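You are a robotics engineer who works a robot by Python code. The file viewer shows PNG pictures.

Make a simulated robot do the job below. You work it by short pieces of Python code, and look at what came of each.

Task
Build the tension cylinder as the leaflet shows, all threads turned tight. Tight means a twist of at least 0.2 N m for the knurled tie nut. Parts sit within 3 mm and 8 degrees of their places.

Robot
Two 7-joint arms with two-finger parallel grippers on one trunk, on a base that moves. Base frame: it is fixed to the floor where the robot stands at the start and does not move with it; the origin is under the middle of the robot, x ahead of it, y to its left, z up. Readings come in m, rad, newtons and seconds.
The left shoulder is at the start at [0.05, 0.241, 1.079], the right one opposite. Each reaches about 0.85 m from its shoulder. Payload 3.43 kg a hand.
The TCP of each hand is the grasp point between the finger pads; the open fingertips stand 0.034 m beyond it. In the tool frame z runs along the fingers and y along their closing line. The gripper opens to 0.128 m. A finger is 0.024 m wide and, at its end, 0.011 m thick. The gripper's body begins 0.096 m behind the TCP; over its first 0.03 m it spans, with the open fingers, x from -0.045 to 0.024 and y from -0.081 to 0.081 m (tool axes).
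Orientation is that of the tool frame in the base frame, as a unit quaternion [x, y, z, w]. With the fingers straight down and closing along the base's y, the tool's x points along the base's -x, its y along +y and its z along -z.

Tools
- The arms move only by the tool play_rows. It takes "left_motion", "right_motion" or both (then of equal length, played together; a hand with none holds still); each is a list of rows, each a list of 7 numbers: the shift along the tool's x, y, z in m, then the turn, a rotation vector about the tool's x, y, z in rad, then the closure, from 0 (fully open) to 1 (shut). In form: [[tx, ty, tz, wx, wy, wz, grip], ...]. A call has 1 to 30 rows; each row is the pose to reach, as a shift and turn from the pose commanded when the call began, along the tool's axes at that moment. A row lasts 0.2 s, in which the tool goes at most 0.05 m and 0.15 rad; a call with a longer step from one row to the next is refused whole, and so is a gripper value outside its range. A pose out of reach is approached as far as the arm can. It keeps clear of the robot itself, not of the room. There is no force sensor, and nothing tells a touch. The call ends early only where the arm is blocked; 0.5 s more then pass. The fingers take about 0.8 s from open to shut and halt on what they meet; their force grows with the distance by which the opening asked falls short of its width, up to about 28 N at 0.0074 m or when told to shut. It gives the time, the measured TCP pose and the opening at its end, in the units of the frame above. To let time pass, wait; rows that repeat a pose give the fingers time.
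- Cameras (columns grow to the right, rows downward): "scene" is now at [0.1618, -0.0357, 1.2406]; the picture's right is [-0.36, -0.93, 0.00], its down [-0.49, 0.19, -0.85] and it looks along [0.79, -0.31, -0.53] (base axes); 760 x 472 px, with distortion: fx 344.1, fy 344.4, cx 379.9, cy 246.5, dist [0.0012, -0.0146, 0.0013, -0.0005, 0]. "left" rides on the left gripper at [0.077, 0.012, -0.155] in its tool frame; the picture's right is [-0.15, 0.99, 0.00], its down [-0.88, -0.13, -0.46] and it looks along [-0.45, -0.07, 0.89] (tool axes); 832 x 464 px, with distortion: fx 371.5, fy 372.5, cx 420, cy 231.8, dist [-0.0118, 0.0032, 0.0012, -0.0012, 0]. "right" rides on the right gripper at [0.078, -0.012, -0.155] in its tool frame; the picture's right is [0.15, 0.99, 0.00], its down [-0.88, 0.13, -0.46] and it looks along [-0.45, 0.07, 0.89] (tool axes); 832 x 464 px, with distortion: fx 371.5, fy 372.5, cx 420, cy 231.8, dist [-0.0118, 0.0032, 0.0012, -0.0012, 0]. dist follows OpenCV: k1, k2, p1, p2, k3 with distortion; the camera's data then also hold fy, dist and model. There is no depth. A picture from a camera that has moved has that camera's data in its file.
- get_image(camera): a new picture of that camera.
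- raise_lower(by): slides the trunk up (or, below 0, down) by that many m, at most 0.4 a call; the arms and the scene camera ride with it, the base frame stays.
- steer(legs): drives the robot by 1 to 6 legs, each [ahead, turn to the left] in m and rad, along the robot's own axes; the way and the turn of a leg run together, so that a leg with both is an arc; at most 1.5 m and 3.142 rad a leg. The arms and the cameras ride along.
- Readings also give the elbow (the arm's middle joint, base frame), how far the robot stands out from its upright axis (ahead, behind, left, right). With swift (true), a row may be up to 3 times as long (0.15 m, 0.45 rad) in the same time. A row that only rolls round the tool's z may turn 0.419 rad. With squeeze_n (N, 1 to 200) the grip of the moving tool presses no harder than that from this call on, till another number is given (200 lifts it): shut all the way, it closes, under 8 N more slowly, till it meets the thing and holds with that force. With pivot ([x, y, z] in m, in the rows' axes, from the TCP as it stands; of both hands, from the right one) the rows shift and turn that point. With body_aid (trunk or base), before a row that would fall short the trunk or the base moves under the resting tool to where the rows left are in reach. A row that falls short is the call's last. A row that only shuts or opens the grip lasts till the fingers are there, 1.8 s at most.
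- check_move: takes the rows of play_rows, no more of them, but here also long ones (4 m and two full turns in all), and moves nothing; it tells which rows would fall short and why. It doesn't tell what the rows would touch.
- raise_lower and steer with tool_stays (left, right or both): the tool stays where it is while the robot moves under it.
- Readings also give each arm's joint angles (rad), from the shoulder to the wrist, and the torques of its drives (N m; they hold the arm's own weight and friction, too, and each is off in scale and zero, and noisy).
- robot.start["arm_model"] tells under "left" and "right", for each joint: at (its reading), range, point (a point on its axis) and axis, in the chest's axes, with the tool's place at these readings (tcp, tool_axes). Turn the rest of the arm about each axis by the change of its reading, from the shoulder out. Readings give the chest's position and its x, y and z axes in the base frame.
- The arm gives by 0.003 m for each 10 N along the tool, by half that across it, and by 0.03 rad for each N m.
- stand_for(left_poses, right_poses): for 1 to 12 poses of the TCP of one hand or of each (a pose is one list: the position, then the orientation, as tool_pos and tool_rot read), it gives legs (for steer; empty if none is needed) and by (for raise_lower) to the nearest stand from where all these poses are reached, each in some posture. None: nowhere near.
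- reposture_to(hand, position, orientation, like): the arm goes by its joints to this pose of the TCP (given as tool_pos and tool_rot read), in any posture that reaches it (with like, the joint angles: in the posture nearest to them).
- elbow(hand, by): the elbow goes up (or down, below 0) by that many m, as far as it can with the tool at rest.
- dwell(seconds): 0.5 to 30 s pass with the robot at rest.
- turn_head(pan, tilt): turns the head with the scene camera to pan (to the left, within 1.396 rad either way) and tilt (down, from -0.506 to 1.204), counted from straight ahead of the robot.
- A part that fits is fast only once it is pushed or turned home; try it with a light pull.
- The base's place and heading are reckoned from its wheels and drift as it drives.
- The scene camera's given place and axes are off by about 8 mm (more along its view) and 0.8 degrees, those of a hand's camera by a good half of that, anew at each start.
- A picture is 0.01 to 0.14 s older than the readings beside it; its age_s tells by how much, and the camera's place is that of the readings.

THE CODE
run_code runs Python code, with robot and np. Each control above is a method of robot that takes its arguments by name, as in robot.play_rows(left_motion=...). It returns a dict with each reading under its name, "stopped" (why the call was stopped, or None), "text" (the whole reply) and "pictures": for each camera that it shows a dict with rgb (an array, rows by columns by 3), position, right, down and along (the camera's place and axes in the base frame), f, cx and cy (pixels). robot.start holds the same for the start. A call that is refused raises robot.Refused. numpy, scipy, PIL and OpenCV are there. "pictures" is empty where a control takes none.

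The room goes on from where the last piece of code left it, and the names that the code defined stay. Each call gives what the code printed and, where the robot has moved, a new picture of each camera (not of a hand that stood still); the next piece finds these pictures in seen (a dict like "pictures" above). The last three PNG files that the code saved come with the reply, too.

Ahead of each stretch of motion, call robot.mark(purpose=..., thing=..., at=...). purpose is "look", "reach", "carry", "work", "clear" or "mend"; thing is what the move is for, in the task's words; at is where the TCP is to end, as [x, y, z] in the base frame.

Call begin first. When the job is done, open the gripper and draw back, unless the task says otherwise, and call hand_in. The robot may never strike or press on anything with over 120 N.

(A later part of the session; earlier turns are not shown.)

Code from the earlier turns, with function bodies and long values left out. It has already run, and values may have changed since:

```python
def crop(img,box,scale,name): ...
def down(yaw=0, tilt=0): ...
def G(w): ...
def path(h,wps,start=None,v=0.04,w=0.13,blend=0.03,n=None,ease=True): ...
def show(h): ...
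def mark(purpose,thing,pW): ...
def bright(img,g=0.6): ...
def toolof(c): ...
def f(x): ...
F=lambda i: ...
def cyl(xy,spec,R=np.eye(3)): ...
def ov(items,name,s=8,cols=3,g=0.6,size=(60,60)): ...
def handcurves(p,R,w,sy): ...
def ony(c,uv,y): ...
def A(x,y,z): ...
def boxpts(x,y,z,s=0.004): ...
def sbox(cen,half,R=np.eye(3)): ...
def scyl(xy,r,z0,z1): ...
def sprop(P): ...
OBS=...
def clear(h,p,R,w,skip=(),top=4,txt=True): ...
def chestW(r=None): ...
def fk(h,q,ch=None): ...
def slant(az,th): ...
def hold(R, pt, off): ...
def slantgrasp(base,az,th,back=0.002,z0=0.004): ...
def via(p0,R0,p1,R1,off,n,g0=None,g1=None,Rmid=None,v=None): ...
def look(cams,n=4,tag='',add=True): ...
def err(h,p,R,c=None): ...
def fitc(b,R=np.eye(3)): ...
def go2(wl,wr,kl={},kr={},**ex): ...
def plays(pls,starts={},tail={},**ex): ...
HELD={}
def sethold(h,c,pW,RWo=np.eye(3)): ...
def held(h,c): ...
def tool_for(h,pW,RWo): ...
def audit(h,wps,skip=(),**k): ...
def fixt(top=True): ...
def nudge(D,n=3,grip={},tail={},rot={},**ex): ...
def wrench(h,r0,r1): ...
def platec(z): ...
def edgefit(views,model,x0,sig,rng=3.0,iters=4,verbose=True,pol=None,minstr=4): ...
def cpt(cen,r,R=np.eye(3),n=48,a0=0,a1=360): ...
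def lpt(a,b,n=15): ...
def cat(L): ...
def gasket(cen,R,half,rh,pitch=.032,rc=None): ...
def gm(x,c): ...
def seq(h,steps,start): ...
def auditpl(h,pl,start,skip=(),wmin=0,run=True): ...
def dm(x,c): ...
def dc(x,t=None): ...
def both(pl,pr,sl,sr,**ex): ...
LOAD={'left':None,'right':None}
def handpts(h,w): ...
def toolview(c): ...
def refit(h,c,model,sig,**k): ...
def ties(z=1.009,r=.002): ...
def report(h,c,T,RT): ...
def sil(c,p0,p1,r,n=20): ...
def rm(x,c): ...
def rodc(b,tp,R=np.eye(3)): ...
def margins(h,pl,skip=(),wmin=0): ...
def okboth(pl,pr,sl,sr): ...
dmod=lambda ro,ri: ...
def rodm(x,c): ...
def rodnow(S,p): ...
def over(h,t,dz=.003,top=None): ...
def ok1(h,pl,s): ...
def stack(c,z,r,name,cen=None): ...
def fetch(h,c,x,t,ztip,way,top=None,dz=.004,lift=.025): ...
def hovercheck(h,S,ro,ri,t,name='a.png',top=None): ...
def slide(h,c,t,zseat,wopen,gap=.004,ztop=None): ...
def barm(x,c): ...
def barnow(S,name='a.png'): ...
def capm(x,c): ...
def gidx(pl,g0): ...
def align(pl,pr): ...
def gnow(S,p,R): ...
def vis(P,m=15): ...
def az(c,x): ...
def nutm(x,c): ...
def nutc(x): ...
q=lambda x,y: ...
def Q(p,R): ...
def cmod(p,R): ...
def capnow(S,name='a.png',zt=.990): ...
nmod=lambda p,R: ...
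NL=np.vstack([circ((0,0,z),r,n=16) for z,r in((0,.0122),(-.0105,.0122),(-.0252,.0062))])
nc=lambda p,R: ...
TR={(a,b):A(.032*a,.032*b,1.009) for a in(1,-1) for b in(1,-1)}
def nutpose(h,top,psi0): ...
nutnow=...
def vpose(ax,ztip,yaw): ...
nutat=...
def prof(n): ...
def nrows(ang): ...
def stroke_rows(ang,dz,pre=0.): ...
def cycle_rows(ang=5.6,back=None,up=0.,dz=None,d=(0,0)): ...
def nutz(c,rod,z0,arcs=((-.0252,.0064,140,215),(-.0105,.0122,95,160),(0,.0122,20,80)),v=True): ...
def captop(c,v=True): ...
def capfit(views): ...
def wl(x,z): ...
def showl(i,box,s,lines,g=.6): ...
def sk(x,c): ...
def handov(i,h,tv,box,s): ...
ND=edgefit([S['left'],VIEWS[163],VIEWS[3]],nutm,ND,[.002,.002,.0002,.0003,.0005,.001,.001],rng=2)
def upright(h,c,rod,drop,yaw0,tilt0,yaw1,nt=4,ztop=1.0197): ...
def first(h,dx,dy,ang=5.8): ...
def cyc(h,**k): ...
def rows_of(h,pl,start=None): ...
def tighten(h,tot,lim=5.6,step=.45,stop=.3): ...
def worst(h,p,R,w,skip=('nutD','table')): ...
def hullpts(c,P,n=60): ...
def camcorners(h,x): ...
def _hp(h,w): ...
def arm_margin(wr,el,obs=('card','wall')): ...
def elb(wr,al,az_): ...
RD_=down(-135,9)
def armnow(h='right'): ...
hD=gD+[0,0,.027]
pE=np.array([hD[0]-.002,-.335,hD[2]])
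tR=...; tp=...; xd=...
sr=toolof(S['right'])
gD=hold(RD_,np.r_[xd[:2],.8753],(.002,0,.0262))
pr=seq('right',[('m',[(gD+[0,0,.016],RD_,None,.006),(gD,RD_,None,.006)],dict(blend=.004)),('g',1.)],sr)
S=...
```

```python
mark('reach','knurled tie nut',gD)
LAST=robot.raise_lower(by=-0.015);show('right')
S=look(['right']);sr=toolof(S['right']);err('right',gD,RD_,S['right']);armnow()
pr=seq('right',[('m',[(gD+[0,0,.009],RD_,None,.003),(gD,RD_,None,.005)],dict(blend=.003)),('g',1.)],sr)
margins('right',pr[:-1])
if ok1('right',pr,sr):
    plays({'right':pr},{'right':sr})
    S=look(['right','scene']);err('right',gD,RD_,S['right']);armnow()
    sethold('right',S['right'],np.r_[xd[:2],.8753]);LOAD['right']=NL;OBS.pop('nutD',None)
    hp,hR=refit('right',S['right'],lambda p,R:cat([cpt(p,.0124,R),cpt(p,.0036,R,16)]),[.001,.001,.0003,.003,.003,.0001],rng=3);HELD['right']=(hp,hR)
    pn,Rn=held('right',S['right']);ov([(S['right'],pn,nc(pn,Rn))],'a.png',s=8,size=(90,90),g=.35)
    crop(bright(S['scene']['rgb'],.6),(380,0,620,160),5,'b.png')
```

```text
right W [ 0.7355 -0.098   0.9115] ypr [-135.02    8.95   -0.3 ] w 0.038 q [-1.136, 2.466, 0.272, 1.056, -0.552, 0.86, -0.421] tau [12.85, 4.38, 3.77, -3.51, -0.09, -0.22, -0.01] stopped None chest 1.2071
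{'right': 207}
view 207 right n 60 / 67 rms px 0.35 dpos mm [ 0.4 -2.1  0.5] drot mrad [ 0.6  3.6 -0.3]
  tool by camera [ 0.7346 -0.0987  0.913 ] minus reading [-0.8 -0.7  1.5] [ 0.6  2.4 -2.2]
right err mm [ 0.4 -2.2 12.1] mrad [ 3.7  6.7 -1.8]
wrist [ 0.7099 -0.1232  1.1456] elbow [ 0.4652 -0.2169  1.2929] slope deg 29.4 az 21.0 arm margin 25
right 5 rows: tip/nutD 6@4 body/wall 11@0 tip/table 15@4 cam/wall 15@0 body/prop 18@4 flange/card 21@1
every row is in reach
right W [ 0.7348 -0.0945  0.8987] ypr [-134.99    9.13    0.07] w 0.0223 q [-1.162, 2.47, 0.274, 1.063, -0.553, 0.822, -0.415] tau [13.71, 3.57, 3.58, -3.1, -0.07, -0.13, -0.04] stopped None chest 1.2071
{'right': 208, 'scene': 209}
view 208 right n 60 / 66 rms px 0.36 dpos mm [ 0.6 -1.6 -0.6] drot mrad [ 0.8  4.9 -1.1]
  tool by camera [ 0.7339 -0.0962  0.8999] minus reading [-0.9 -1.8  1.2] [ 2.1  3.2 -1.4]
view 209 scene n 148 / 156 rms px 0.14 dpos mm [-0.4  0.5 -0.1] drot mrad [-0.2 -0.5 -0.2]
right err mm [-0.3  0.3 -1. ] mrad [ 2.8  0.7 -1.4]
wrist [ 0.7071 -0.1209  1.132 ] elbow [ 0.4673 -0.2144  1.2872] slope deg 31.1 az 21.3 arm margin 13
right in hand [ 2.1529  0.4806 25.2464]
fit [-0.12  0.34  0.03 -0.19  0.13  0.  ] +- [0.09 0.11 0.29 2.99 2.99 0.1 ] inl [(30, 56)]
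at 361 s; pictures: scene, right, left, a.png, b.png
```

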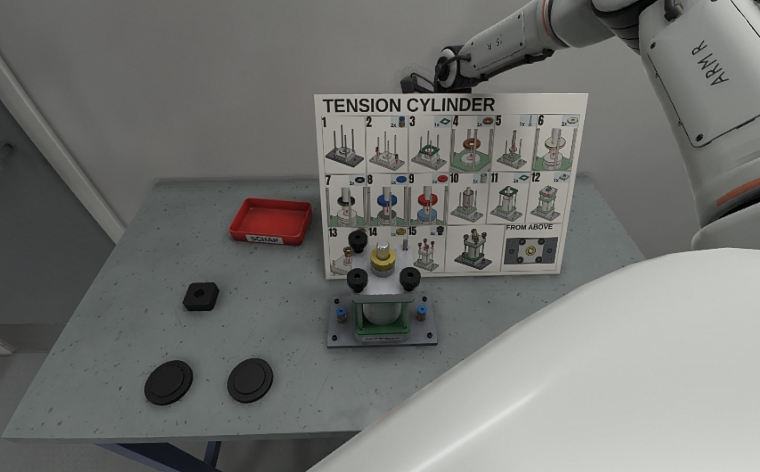

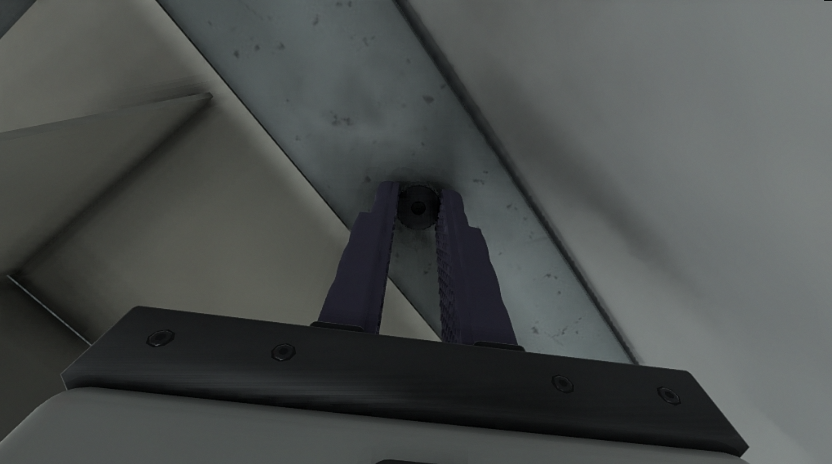

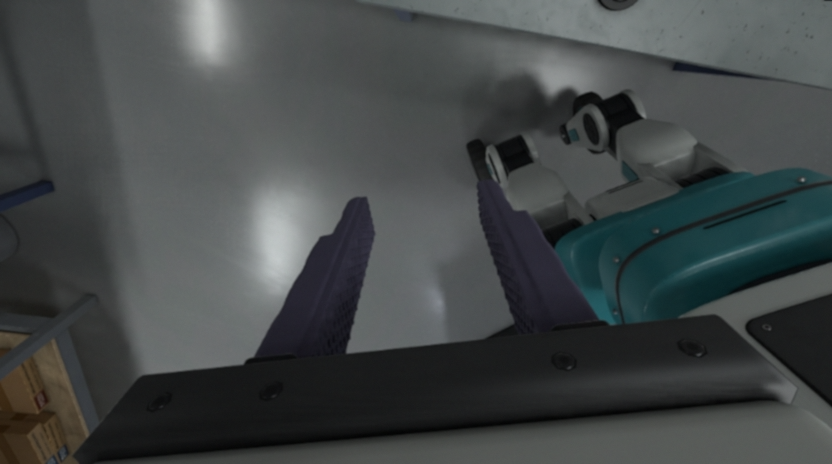

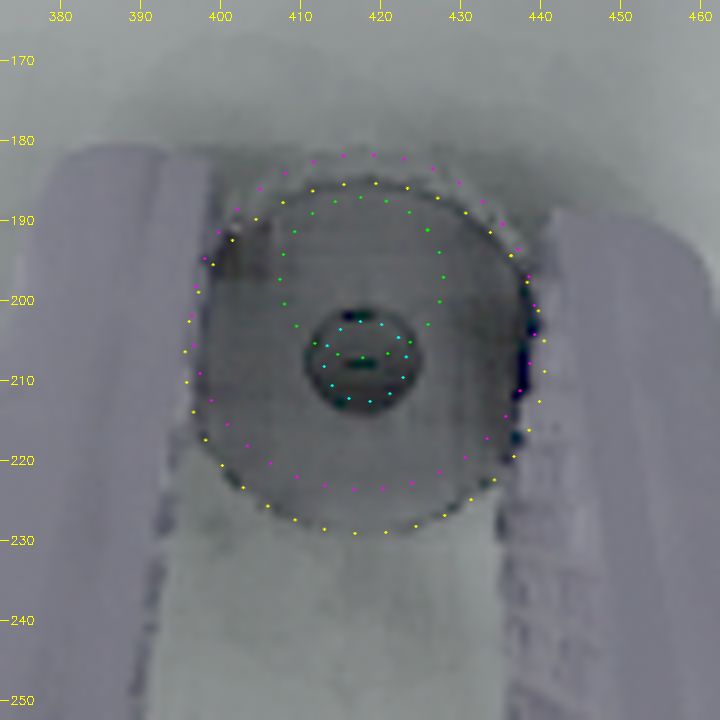

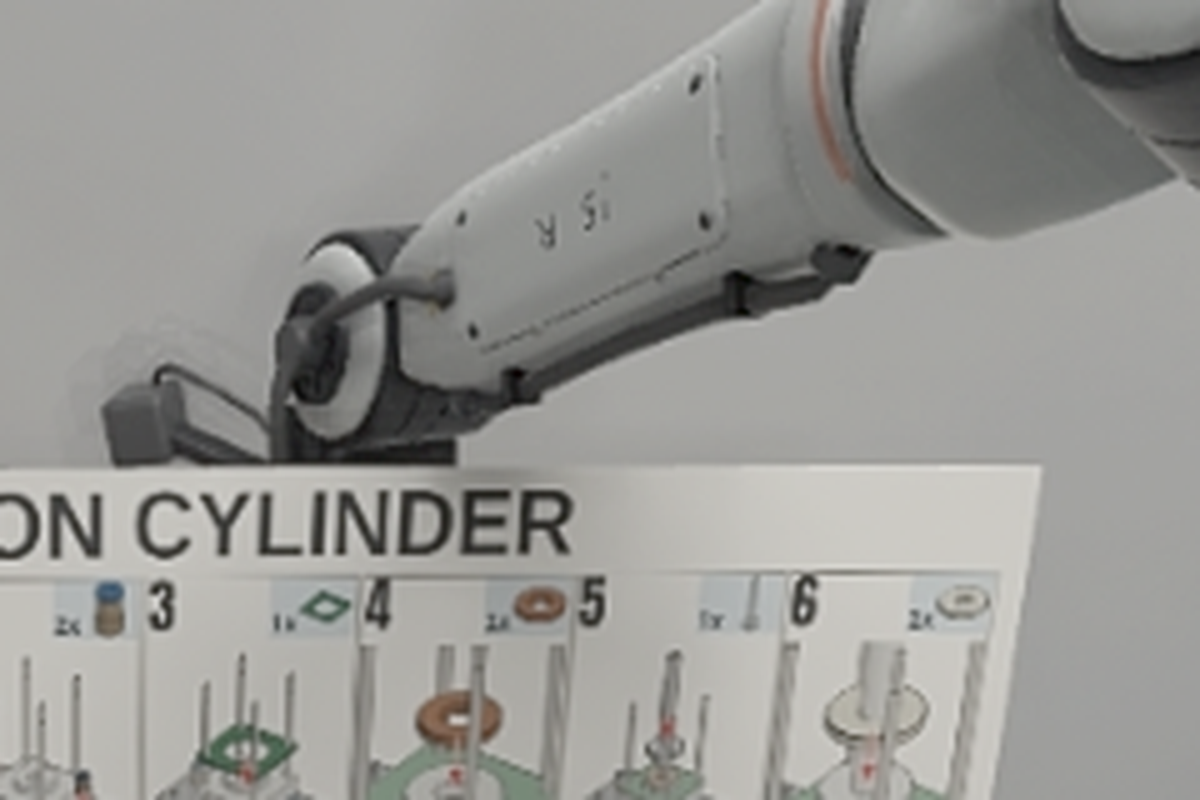

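```python
sr=toolof(S['right']);zl=sr[0][2]+.027
pr=path('right',[(np.array([.733,-.099,zl-.003]),RD_,None,.008),(np.array([.7315,-.13,zl]),RD_,None,.018),(np.array([.7315,-.335,zl]),RD_,None,.024),(np.array([.72,-.372,zl+.002]),RD_,None,.022),(np.array([.675,-.405,.945]),RD_,None,.025),(np.array([.62,-.41,.99]),down(-118,9),None,.025)],start=sr,blend=.015)
margins('right',pr,skip=('table',),wmin=.0223)
if ok1('right',pr,sr):
    mark('carry','knurled tie nut',pr[-1][0]);plays({'right':pr},{'right':sr})
    S=look(['right','scene']);armnow()
    hp,hR=refit('right',S['right'],lambda p,R:cat([cpt(p,.0124,R),cpt(p,.0036,R,16)]),[.001,.001,.0003,.003,.003,.0001],rng=3);HELD['right']=(hp,hR)
    sr=toolof(S['right'])
    pN,RN=nutpose('right',TR[1,-1]+[0,0,.0252+.005],66)
    pr=path('right',[(np.array([.53,-.37,1.05]),down(-75,9),None,.04),(np.array([.47,-.24,1.085]),down(-10,9),None,.04),(pN+[0,-.06,.028],down(48,9),None,.035),(pN+[0,-.005,.018],RN,None,.02),(pN+[0,0,.01],RN,None,.01),(pN,RN,None,.005)],start=sr,blend=.02,w=.146)
    margins('right',pr,wmin=.0223);ok1('right',pr,sr)
```

```text
right 22 rows: body/wall 12@0 flange/card 17@6 cam/wall 17@0 body/prop 18@0 body/card 19@13 neck/card 21@0
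every row is in reach
right W [ 0.622  -0.4089  0.9915] ypr [-117.68    8.58    0.48] w 0.0223 q [0.127, 2.011, -0.728, 1.325, -0.81, 1.101, -1.155] tau [3.89, 15.05, 5.77, -2.53, -0.13, 0.02, -0.07] stopped None chest 1.2071
{'right': 210, 'scene': 211}
view 210 right n 252 / 262 rms px 0.19 dpos mm [-2.3 -0.7  1.4] drot mrad [ 0.9 -2.1  0. ]
  tool by camera [ 0.62   -0.4091  0.9913] minus reading [-2.  -0.2 -0.2] [ 2.4 -3.9 -0.9]
view 211 scene n 149 / 152 rms px 0.13 dpos mm [-0.4  0.6  0. ] drot mrad [-0.3 -0.3 -0.1]
wrist [ 0.6022 -0.4393  1.2234] elbow [ 0.321  -0.4213  1.3281] slope deg 20.4 az -3.7 arm margin 130
fit [ 0.   -0.03  0.01  0.01 -0.03  0.  ] +- [0.09 0.1  0.29 2.99 2.99 0.1 ] inl [(34, 55)]
right 28 rows: load/tie3 6@27 tip/prod 12@27 tip/yellow 14@27 load/yellow 22@27 tip/tie3 22@27 load/prod 25@25
every row is in reach
at 365 s; pictures: scene, right
```

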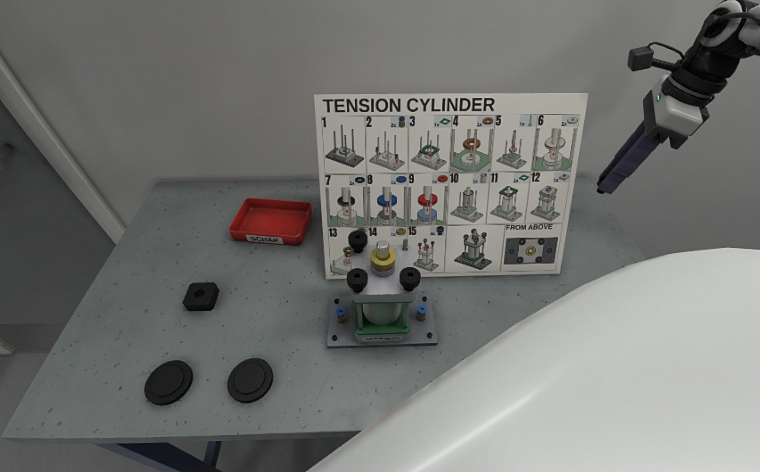

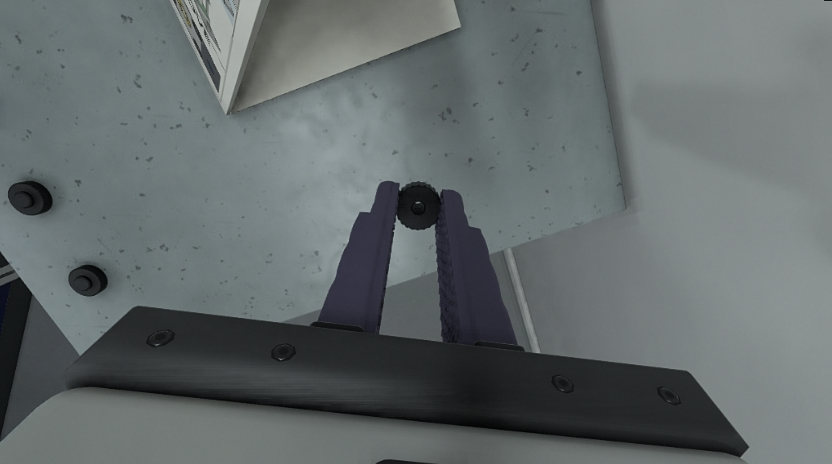

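```python
pg=np.r_[TR[1,-1][:2],1.0447]
test=pr[1::2]+[(pg,down(y),1.) for y in np.linspace(68,68-330,13)]
t=robot.check_move(right_motion=rows_of('right',test,sr))['text'];print(len(test),t)
if t.startswith('every'):
    mark('carry','knurled tie nut',pN);plays({'right':pr},{'right':sr})
    S=look(['right','scene']);armnow();nutnow('right',S,(1,-1))
```

```text
27 every row is in reach
right W [ 0.4534 -0.0131  1.0633] ypr [65.88  8.7  -0.05] w 0.0223 q [-0.735, 2.354, 0.827, 1.976, -1.03, 1.447, -2.836] tau [9.05, 4.12, 6.77, -2.17, -0.04, 0.24, -0.01] stopped None chest 1.2072
{'right': 212, 'scene': 213}
view 212 right n 140 / 146 rms px 0.14 dpos mm [-0.3 -0.5  0.5] drot mrad [0.1 0.3 0.7]
  tool by camera [ 0.4527 -0.0143  1.0642] minus reading [-0.7 -1.3  0.9] [ 0.1  1.6 -1.2]
view 213 scene n 153 / 156 rms px 0.13 dpos mm [0.4 0.5 0.2] drot mrad [-0.4  1.1 -0. ]
wrist [0.4688 0.0184 1.2968] elbow [ 0.4199 -0.2695  1.3682] slope deg 13.7 az 80.4 arm margin 217
right nut bottom minus rod top mm [ 0.71 -0.34  5.38] axis mrad [ 0.3 -7.1]
at 372 s; pictures: scene, right, a.png
```

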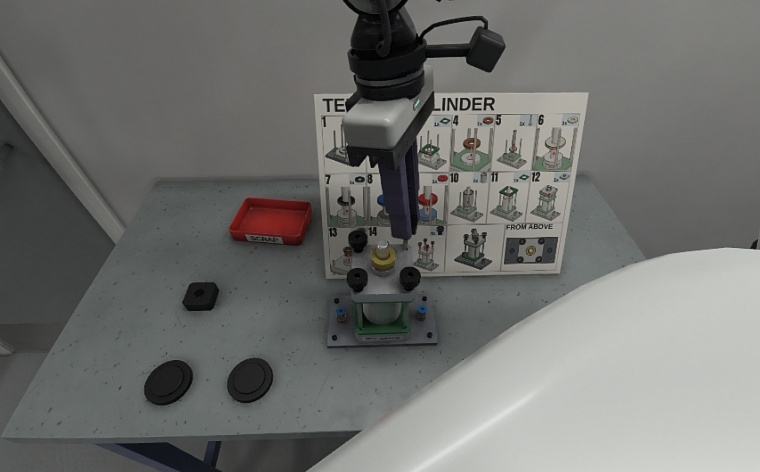

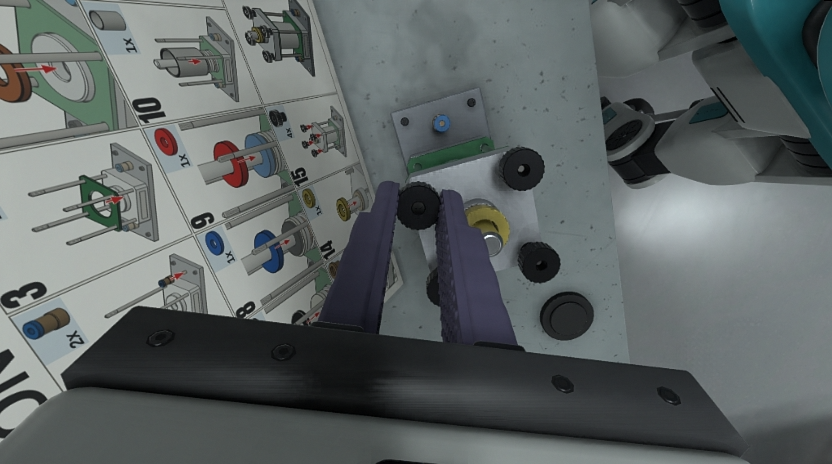

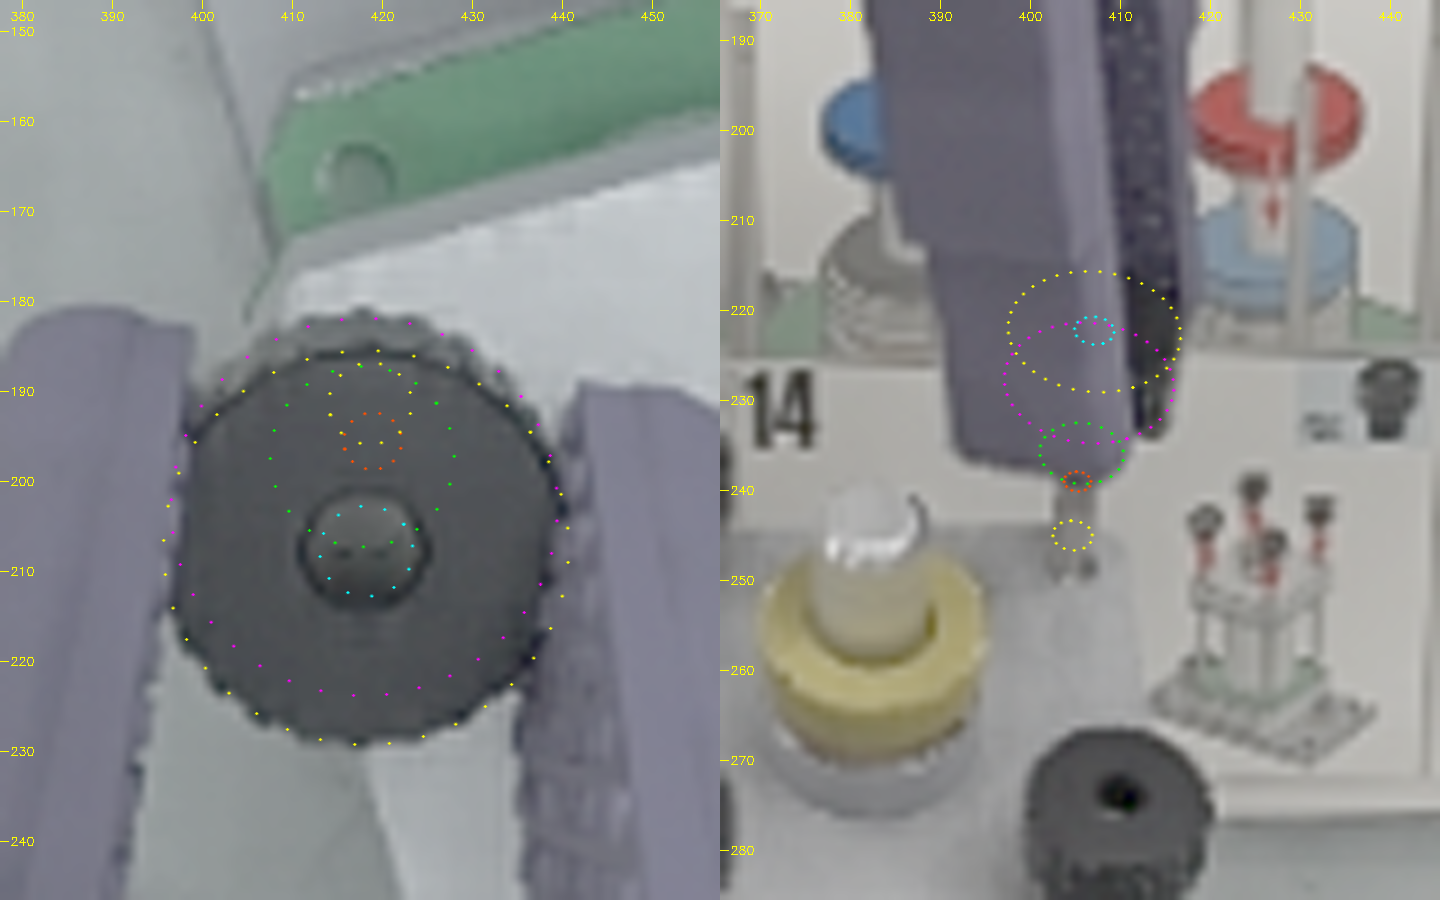

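```python
import inspect
S=look(['right','scene']);e=nutnow('right',S,(1,-1));print(LAST['right_joint angles'],LAST['right_joint torques'],LAST['right_gripper_width']);REF=LAST
```

```text
{'right': 214, 'scene': 215}
view 214 right n 149 / 153 rms px 0.15 dpos mm [-0.2 -0.5  0.5] drot mrad [0.1 0.4 0.7]
  tool by camera [ 0.4527 -0.0143  1.0642] minus reading [-0.7 -1.3  0.9] [ 0.   1.7 -1.3]
view 215 scene n 151 / 154 rms px 0.14 dpos mm [0.2 0.4 0.1] drot mrad [-0.2  0.7 -0. ]
right nut bottom minus rod top mm [ 0.74 -0.33  5.37] axis mrad [ 0.4 -7. ]
[-0.735, 2.354, 0.827, 1.976, -1.03, 1.447, -2.836] [9.05, 4.12, 6.77, -2.17, -0.04, 0.24, -0.01] 0.0223
at 372 s; pictures: a.png
```

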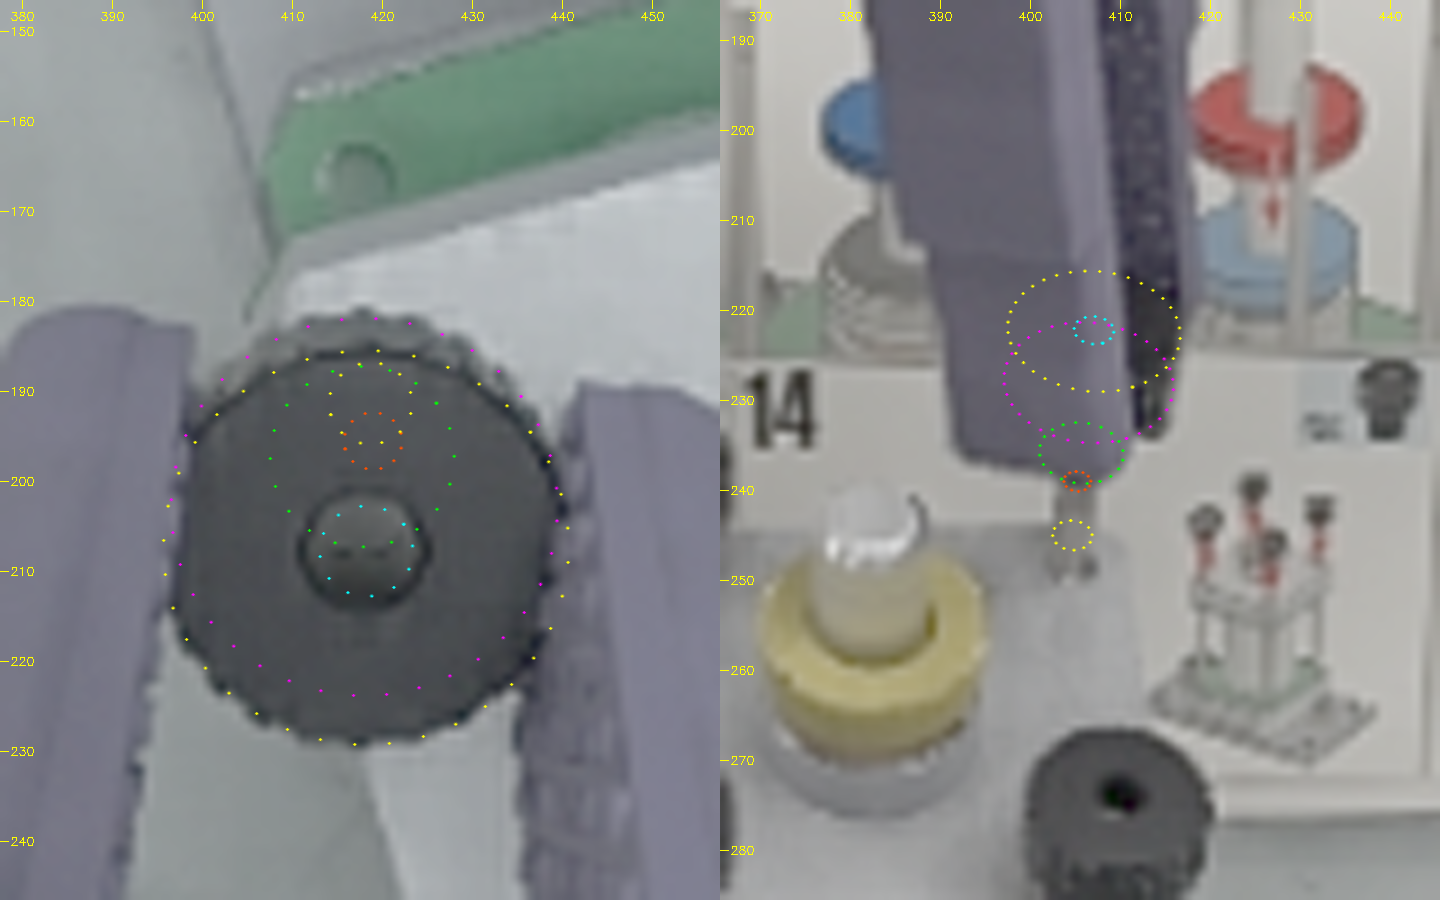

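```python
p=toolof(S['right'])[0]
mark('carry','knurled tie nut',p+[-.0007,.0003,-.0105])
r=nudge({'right':[[-.0007,.0003,-.002],[-.0007,.0003,-.0105]]},n=[2,3])
S=look(['right','scene']);e=nutnow('right',S,(1,-1));print(np.round(wrench('right',REF,LAST),2),LAST['right_gripper_width'])
```

```text
right W [ 0.4522 -0.0135  1.0534] ypr [65.88  8.7  -0.05] w 0.0223 q [-0.752, 2.356, 0.817, 1.988, -1.047, 1.421, -2.826] tau [9.18, 3.18, 6.65, -1.46, -0.15, 0.19, -0.01] stopped None chest 1.2072
{'right': 216, 'scene': 217}
view 216 right n 143 / 147 rms px 0.18 dpos mm [-0.3 -0.8 -0.4] drot mrad [ 0.2 -1.3 -0.4]
  tool by camera [ 0.4517 -0.0138  1.0534] minus reading [-0.5 -0.3  0. ] [-0.9  1.8 -1.4]
view 217 scene n 151 / 155 rms px 0.13 dpos mm [0.1 0.5 0.1] drot mrad [-0.3  0.8  0. ]
right nut bottom minus rod top mm [-0.27  0.17 -5.37] axis mrad [ 0.5 -6.1]
[-0.27 -0.45 -0.93  0.09 -0.09  0.02] 0.0223
at 373 s; pictures: scene, right, a.png
```

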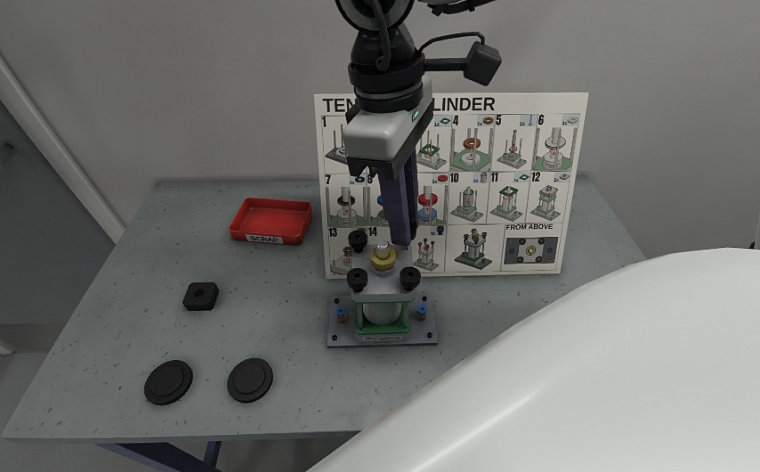

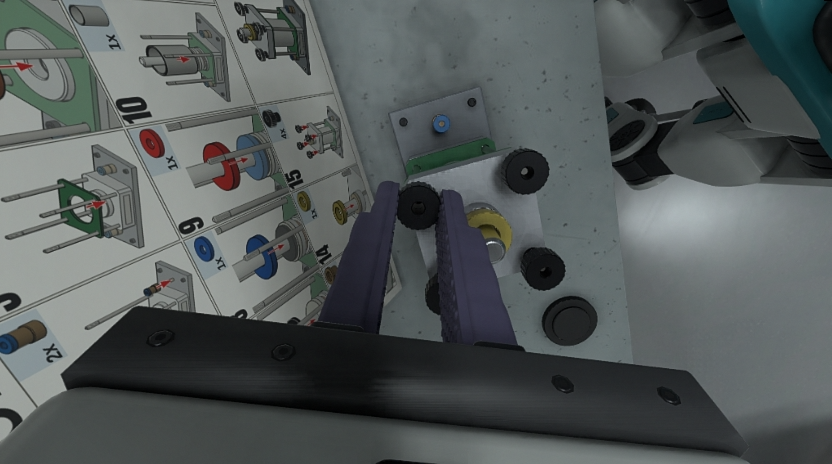

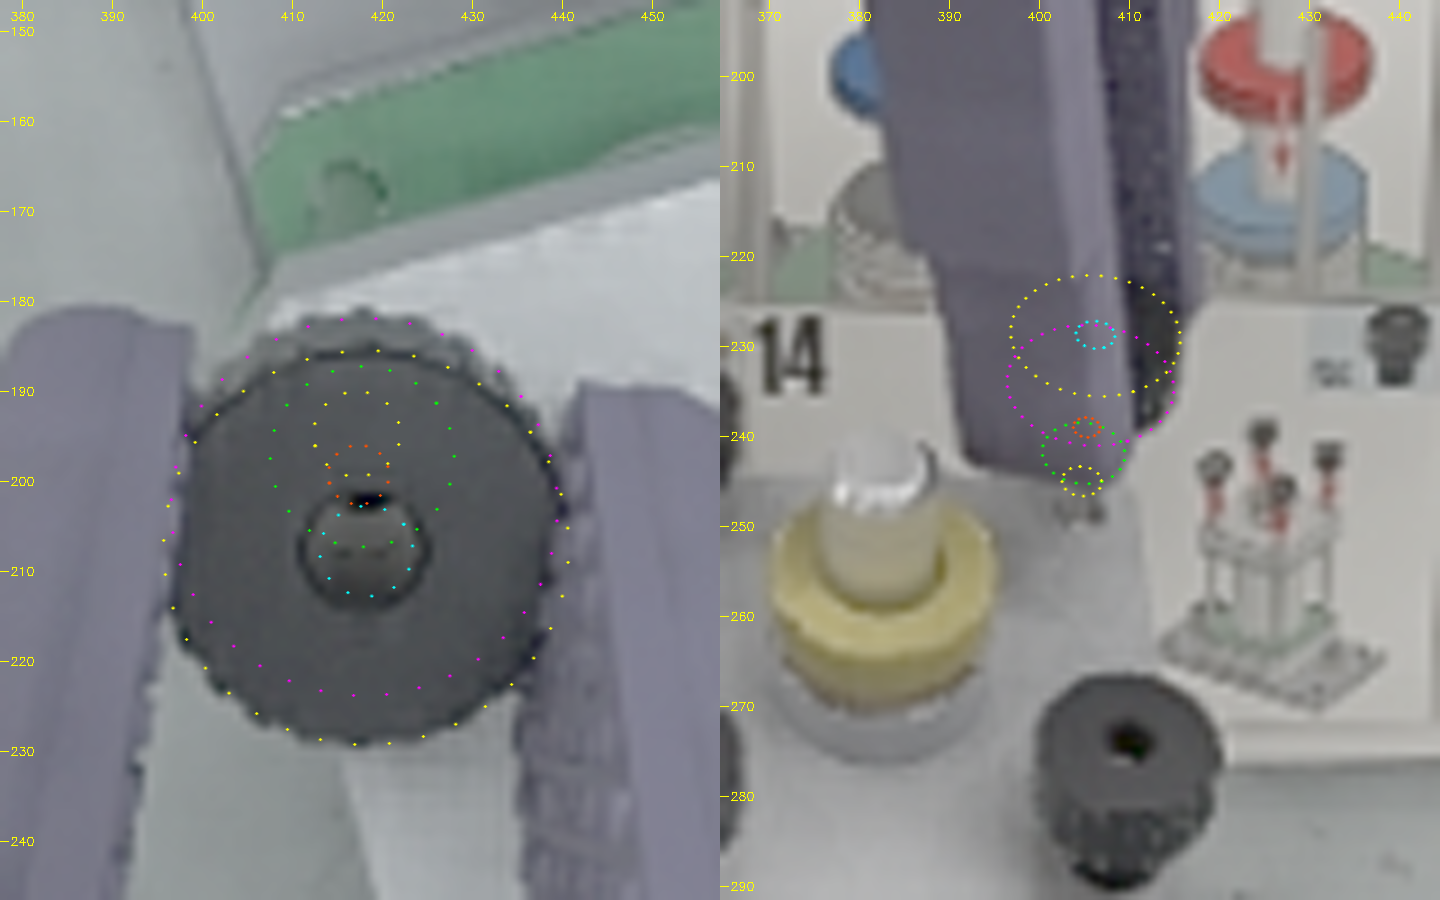

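```python
LOAD['right']=None
s,pl=upright('right',S['right'],(1,-1),.0100,66,9,68,nt=3)
margins('right',pl,skip=('tie3',),wmin=.024)
for p,R,g in pl: print(np.round(p,4),round(g,3))
print(robot.check_move(right_motion=rows_of('right',pl,s))['text'])
```

```text
right 8 rows: tip/yellow 1@4 tip/bush 3@4 tip/capboss 7@4 tip/prod 9@5 finger/prod 12@4
[ 0.4517 -0.0138  1.0509] 1.0
[ 0.4518 -0.0138  1.0479] 1.0
[ 0.4518 -0.0138  1.0451] 1.0
[ 0.4518 -0.0138  1.0434] 1.0
[ 0.4518 -0.0138  1.0434] 0.773
[ 0.4511 -0.0154  1.0439] 0.773
[ 0.45   -0.0176  1.0444] 0.773
[ 0.4493 -0.0193  1.0447] 0.773
every row is in reach
at 373 s; pictures: scene
```

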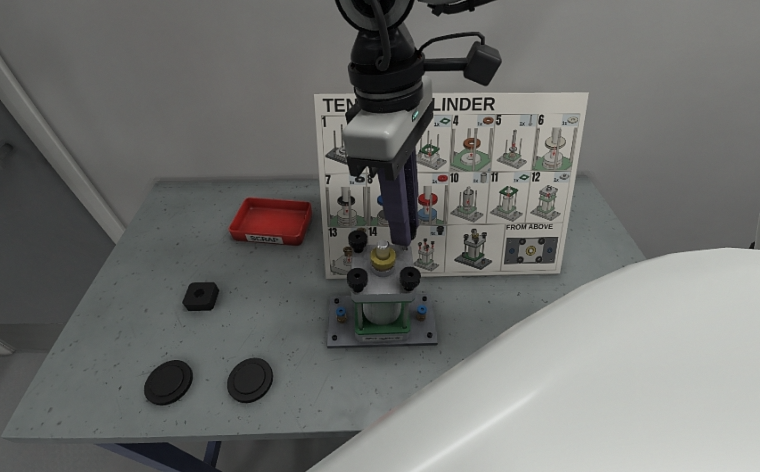

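```python
print(OBS['yellow'] if isinstance(OBS,dict) else None)
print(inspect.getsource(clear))
for w in(.029,.028):
    for i,(p,R,g) in enumerate(pl):
        print(w,i,[(round(d*1e3,1),n,o) for d,n,o in clear('right',p,R,w if g<.97 else .024,skip=('tie3',),txt=False)[:2]])
for y in range(68,-270,-20):
    print(y,[(round(d*1e3,1),n,o) for d,n,o in clear('right',np.r_[TR[(1,-1)][:2],1.042],down(y),.0287,skip=('tie3',),txt=False)[:1]])
```

```text
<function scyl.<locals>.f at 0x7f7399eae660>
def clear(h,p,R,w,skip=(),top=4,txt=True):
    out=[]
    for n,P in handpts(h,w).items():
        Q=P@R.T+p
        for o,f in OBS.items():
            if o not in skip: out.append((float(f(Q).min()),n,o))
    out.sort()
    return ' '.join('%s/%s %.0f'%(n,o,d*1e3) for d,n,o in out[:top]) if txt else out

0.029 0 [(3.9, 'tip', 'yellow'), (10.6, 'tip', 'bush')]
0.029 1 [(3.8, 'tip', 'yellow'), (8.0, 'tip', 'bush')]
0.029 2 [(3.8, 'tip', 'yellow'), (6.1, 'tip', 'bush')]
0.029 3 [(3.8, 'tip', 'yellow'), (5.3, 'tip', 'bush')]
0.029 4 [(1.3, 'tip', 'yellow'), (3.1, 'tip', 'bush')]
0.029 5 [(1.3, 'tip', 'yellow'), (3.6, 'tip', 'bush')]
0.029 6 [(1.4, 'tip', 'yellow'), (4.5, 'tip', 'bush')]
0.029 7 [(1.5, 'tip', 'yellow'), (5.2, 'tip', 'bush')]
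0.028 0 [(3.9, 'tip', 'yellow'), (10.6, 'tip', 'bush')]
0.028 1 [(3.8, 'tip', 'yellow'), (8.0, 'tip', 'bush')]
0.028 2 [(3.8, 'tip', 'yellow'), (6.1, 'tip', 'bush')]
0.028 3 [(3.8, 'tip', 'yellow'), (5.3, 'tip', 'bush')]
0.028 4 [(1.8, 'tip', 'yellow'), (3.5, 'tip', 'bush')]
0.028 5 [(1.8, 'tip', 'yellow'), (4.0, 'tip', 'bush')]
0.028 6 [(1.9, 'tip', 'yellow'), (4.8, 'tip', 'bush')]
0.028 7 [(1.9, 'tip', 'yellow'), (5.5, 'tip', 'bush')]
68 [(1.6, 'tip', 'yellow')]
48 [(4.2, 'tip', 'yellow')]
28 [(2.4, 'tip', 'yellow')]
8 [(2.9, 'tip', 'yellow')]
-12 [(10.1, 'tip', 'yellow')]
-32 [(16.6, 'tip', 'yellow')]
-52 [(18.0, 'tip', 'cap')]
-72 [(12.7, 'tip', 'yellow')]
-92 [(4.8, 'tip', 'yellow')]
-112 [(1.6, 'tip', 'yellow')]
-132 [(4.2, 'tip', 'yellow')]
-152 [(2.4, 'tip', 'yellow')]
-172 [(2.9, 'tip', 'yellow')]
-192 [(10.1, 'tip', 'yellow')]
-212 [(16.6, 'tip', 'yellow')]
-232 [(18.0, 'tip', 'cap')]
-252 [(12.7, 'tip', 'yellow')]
at 373 s; pictures: none, as the robot has not moved
```

```python
pl=[(p,R,(G(.0287) if g<.97 else g)) for p,R,g in pl]
mark('carry','knurled tie nut',pl[-1][0])
r=plays({'right':pl},{'right':s})
S=look(['right','scene']);x=nutat('right',S,(1,-1),1.0205);print(x)
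```

```text
right W [ 0.4506 -0.0194  1.0446] ypr [67.95  0.08 -0.22] w 0.0284 q [-0.696, 2.217, 0.791, 2.126, -1.164, 1.316, -2.82] tau [7.83, 4.91, 6.63, -1.87, -0.14, 0.13, 0.01] stopped None chest 1.2072
{'right': 218, 'scene': 219}
view 218 right n 146 / 152 rms px 0.14 dpos mm [-0.2 -0.4  0.6] drot mrad [0.3 0.4 0.5]
  tool by camera [ 0.4505 -0.0196  1.0452] minus reading [-0.1 -0.2  0.6] [-0.6  0.2  1.1]
view 219 scene n 157 / 163 rms px 0.14 dpos mm [ 0.   0.6 -0. ] drot mrad [-0.5  0.5 -0. ]
fit [ 449.14  -19.61 1020.71] +- [0.11 0.25 0.58] inl [(35, 54)]
nut in tool [ 0.51  1.38 24.46]
[ 0.4491 -0.0196  1.0207]
at 375 s; pictures: scene, right, a.png
```

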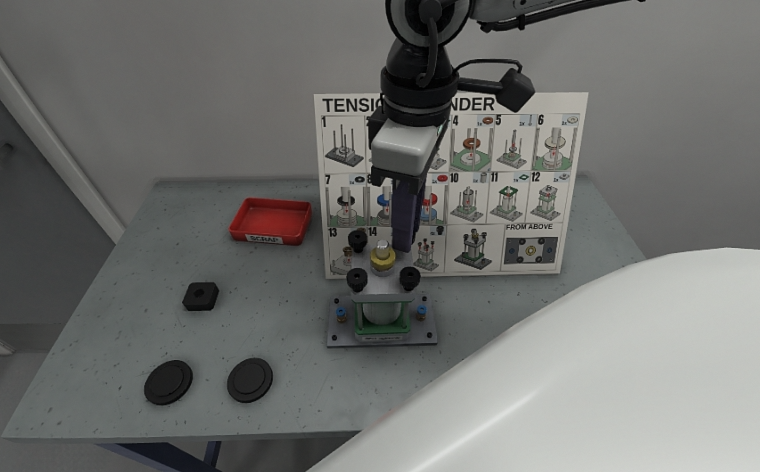

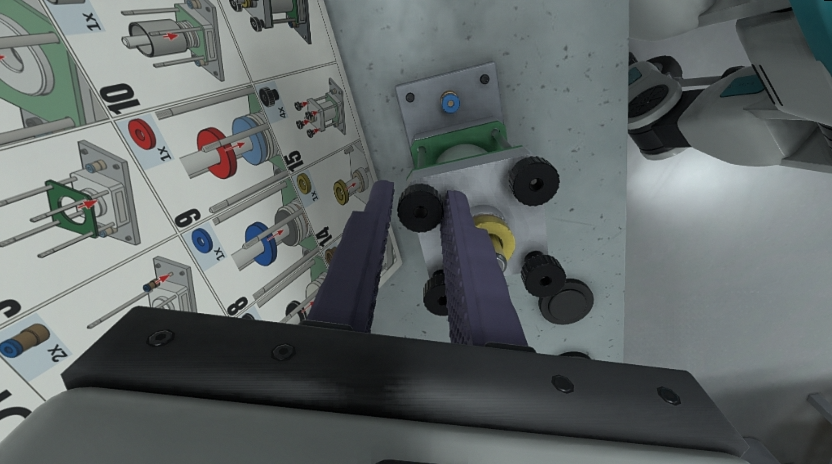

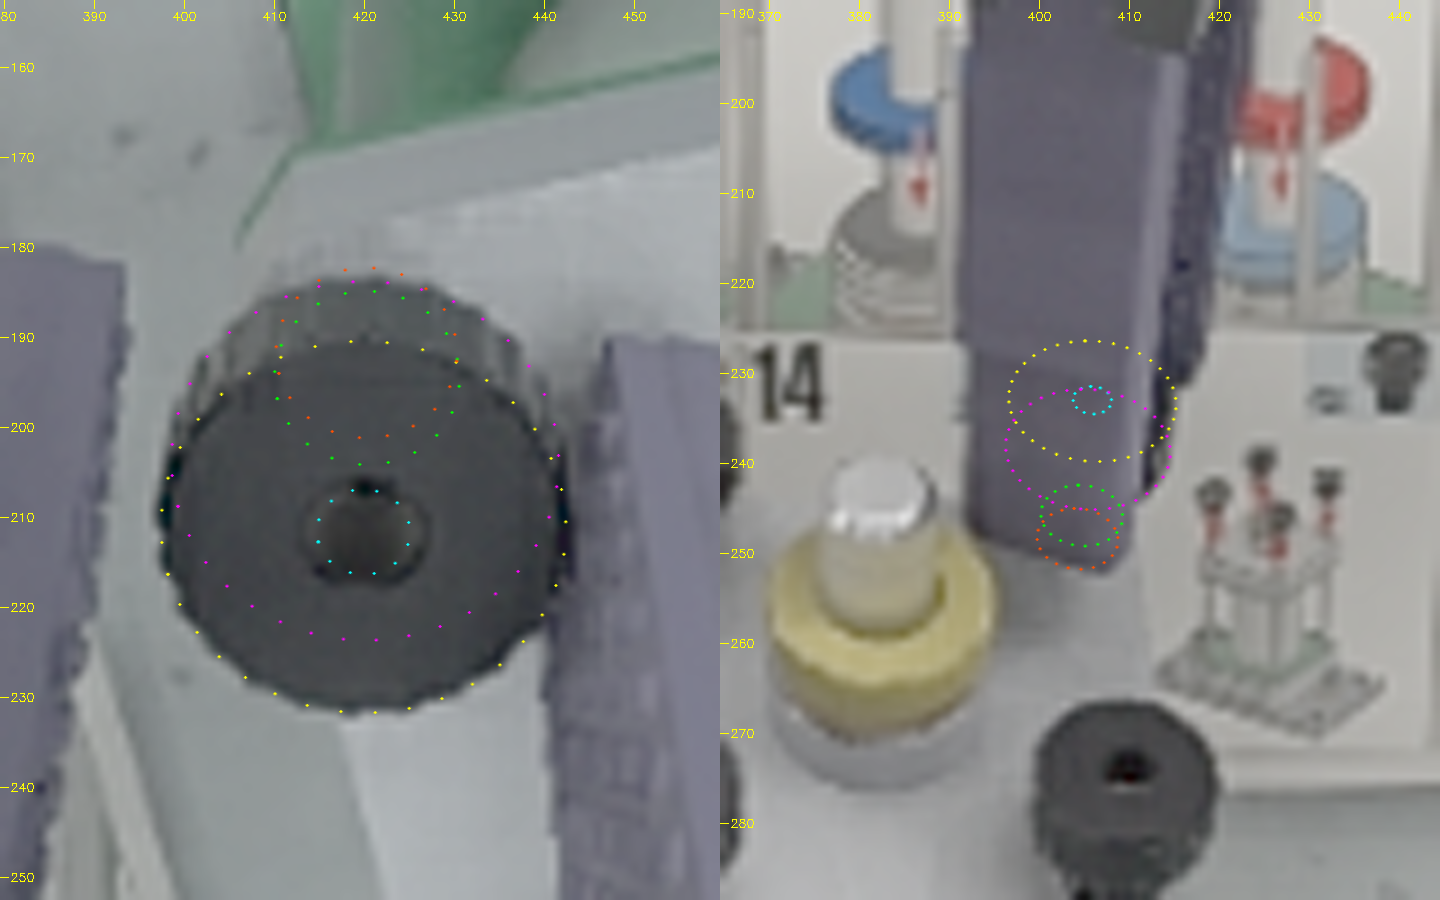

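```python
mark('work','knurled tie nut',np.r_[TR[(1,-1)][:2],1.0425])
r=first('right',.0004,.0011,ang=5.7)
S=look(['right','scene']);x=nutat('right',S,(1,-1),1.0197);print(x)
```

```text
right W [ 0.4503 -0.0206  1.0431] ypr [101.28   0.45  -0.24] w 0.0223 q [-0.48, 2.414, 0.487, 2.135, -0.993, 1.091, 2.761] tau [6.99, 4.81, 4.83, -1.44, 0.34, -0.4, 0.0] stopped None chest 1.2055
{'right': 220, 'scene': 221}
view 220 right n 151 / 160 rms px 0.18 dpos mm [ 0.2 -0.2 -0.3] drot mrad [1.5 1.8 4.3]
  tool by camera [ 0.4493 -0.0203  1.0431] minus reading [-1.   0.3  0. ] [3.  0.7 4.7]
view 221 scene n 159 / 163 rms px 0.14 dpos mm [0.2 0.7 0.2] drot mrad [-0.6  0.8 -0.1]
fit [ 449.18  -19.67 1019.09] +- [0.14 0.27 0.63] inl [(31, 52)]
nut in tool [-0.72  0.09 24.04]
[ 0.4492 -0.0197  1.0191]
at 379 s; pictures: scene, right, a.png
```

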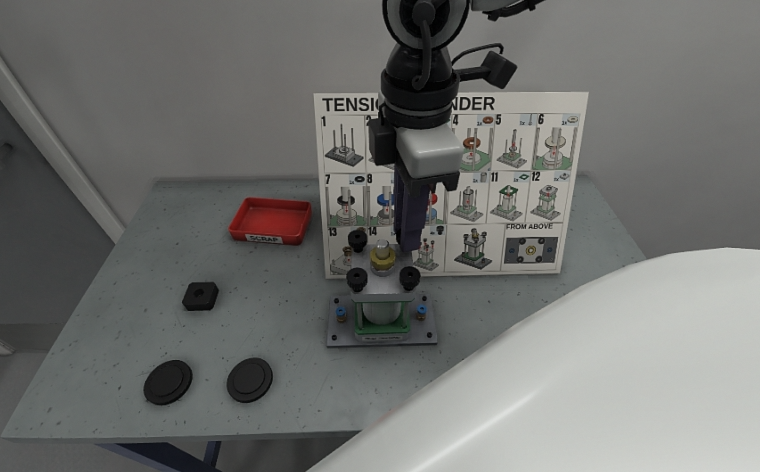

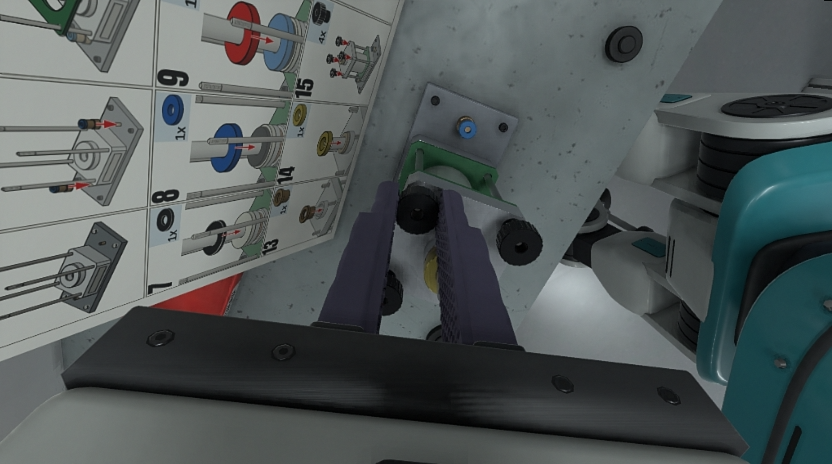

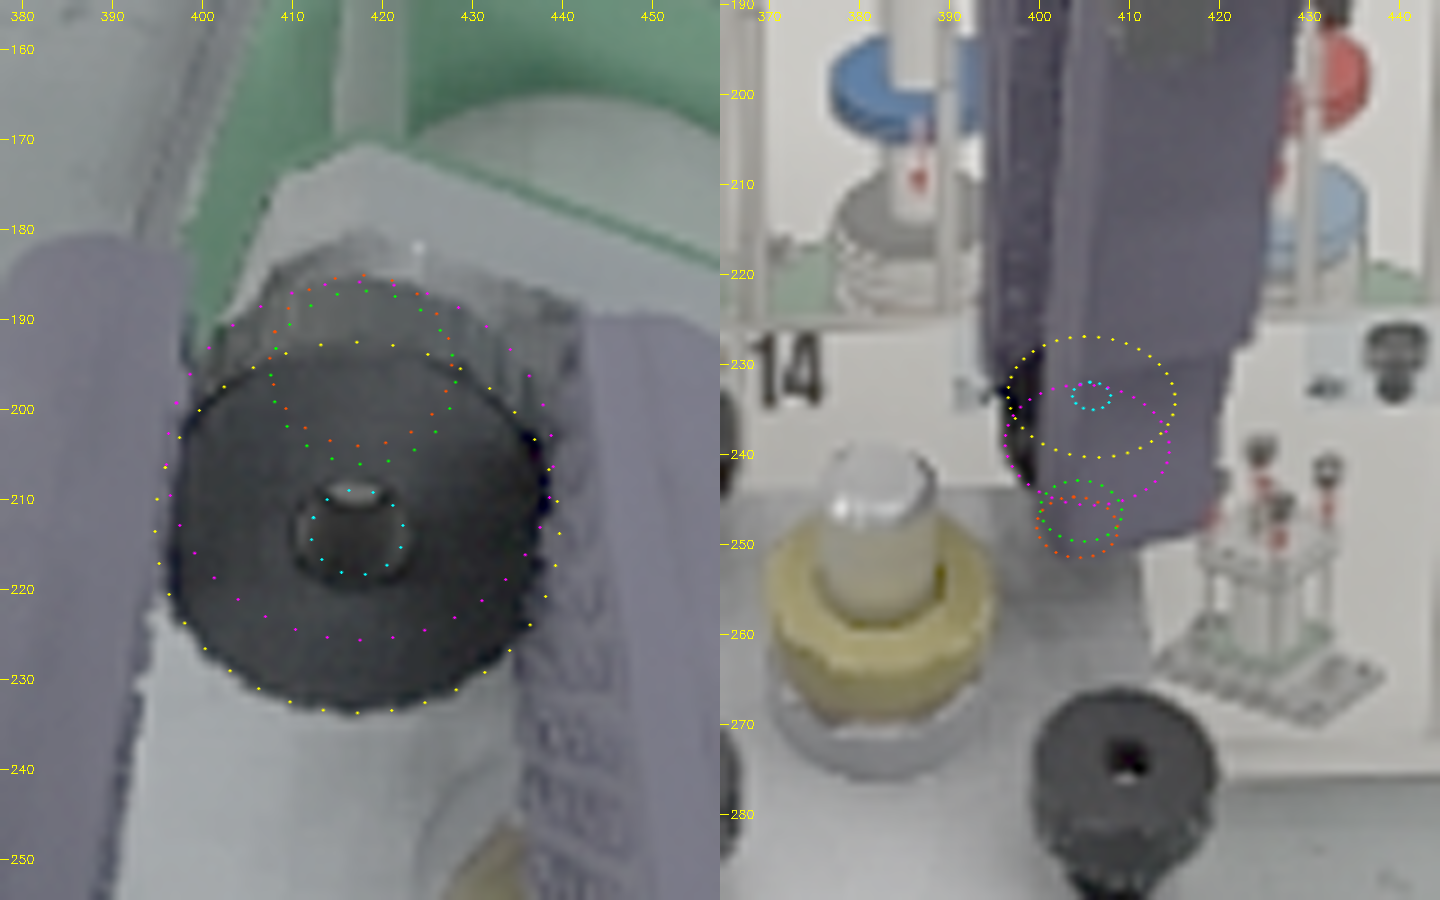

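```python
mark('work','knurled tie nut',np.r_[TR[(1,-1)][:2],1.0412])
totD=5.7
for i in range(3):
    r=cyc('right',up=.0010 if i==0 else 0.)
    if r is None or r['stopped']: break
    totD+=5.6
    if abs(LAST['right_joint torques'][6])>.2: break
print(totD)
S=look(['right','scene']);x=nutat('right',S,(1,-1),1.0170);print(x)
```

```text
right W [ 0.449  -0.0196  1.0414] ypr [101.28   0.19   0.13] w 0.0223 q [-0.483, 2.417, 0.483, 2.133, -0.988, 1.084, 2.758] tau [8.5, 4.85, 5.51, -1.03, 0.46, 0.37, 0.04] stopped None chest 1.206
right W [ 0.4483 -0.0197  1.04  ] ypr [101.12  -0.03  -0.16] w 0.0223 q [-0.48, 2.41, 0.48, 2.135, -0.991, 1.082, 2.759] tau [8.49, 4.69, 4.92, -1.05, 0.33, 0.83, 0.07] stopped None chest 1.205
right W [ 0.4483 -0.0197  1.0396] ypr [101.53  -0.16   0.03] w 0.0223 q [-0.48, 2.414, 0.476, 2.135, -0.988, 1.079, 2.751] tau [7.42, 4.62, 5.38, -1.08, 0.49, 0.27, 0.06] stopped None chest 1.2049
22.5
{'right': 222, 'scene': 223}
view 222 right n 151 / 165 rms px 0.18 dpos mm [-0.3 -1.  -0.1] drot mrad [1.  1.4 1.3]
  tool by camera [ 0.4492 -0.0196  1.0407] minus reading [0.9 0.  1.1] [-0.4 -0.6  1.4]
view 223 scene n 156 / 158 rms px 0.14 dpos mm [-0.2  0.5 -0.1] drot mrad [-0.2 -0.   0.1]
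fit [ 449.31  -19.64 1016.86] +- [0.12 0.27 0.61] inl [(31, 56)]
nut in tool [ 0.08 -0.11 23.86]
[ 0.4493 -0.0196  1.0169]
at 402 s; pictures: scene, a.png
```

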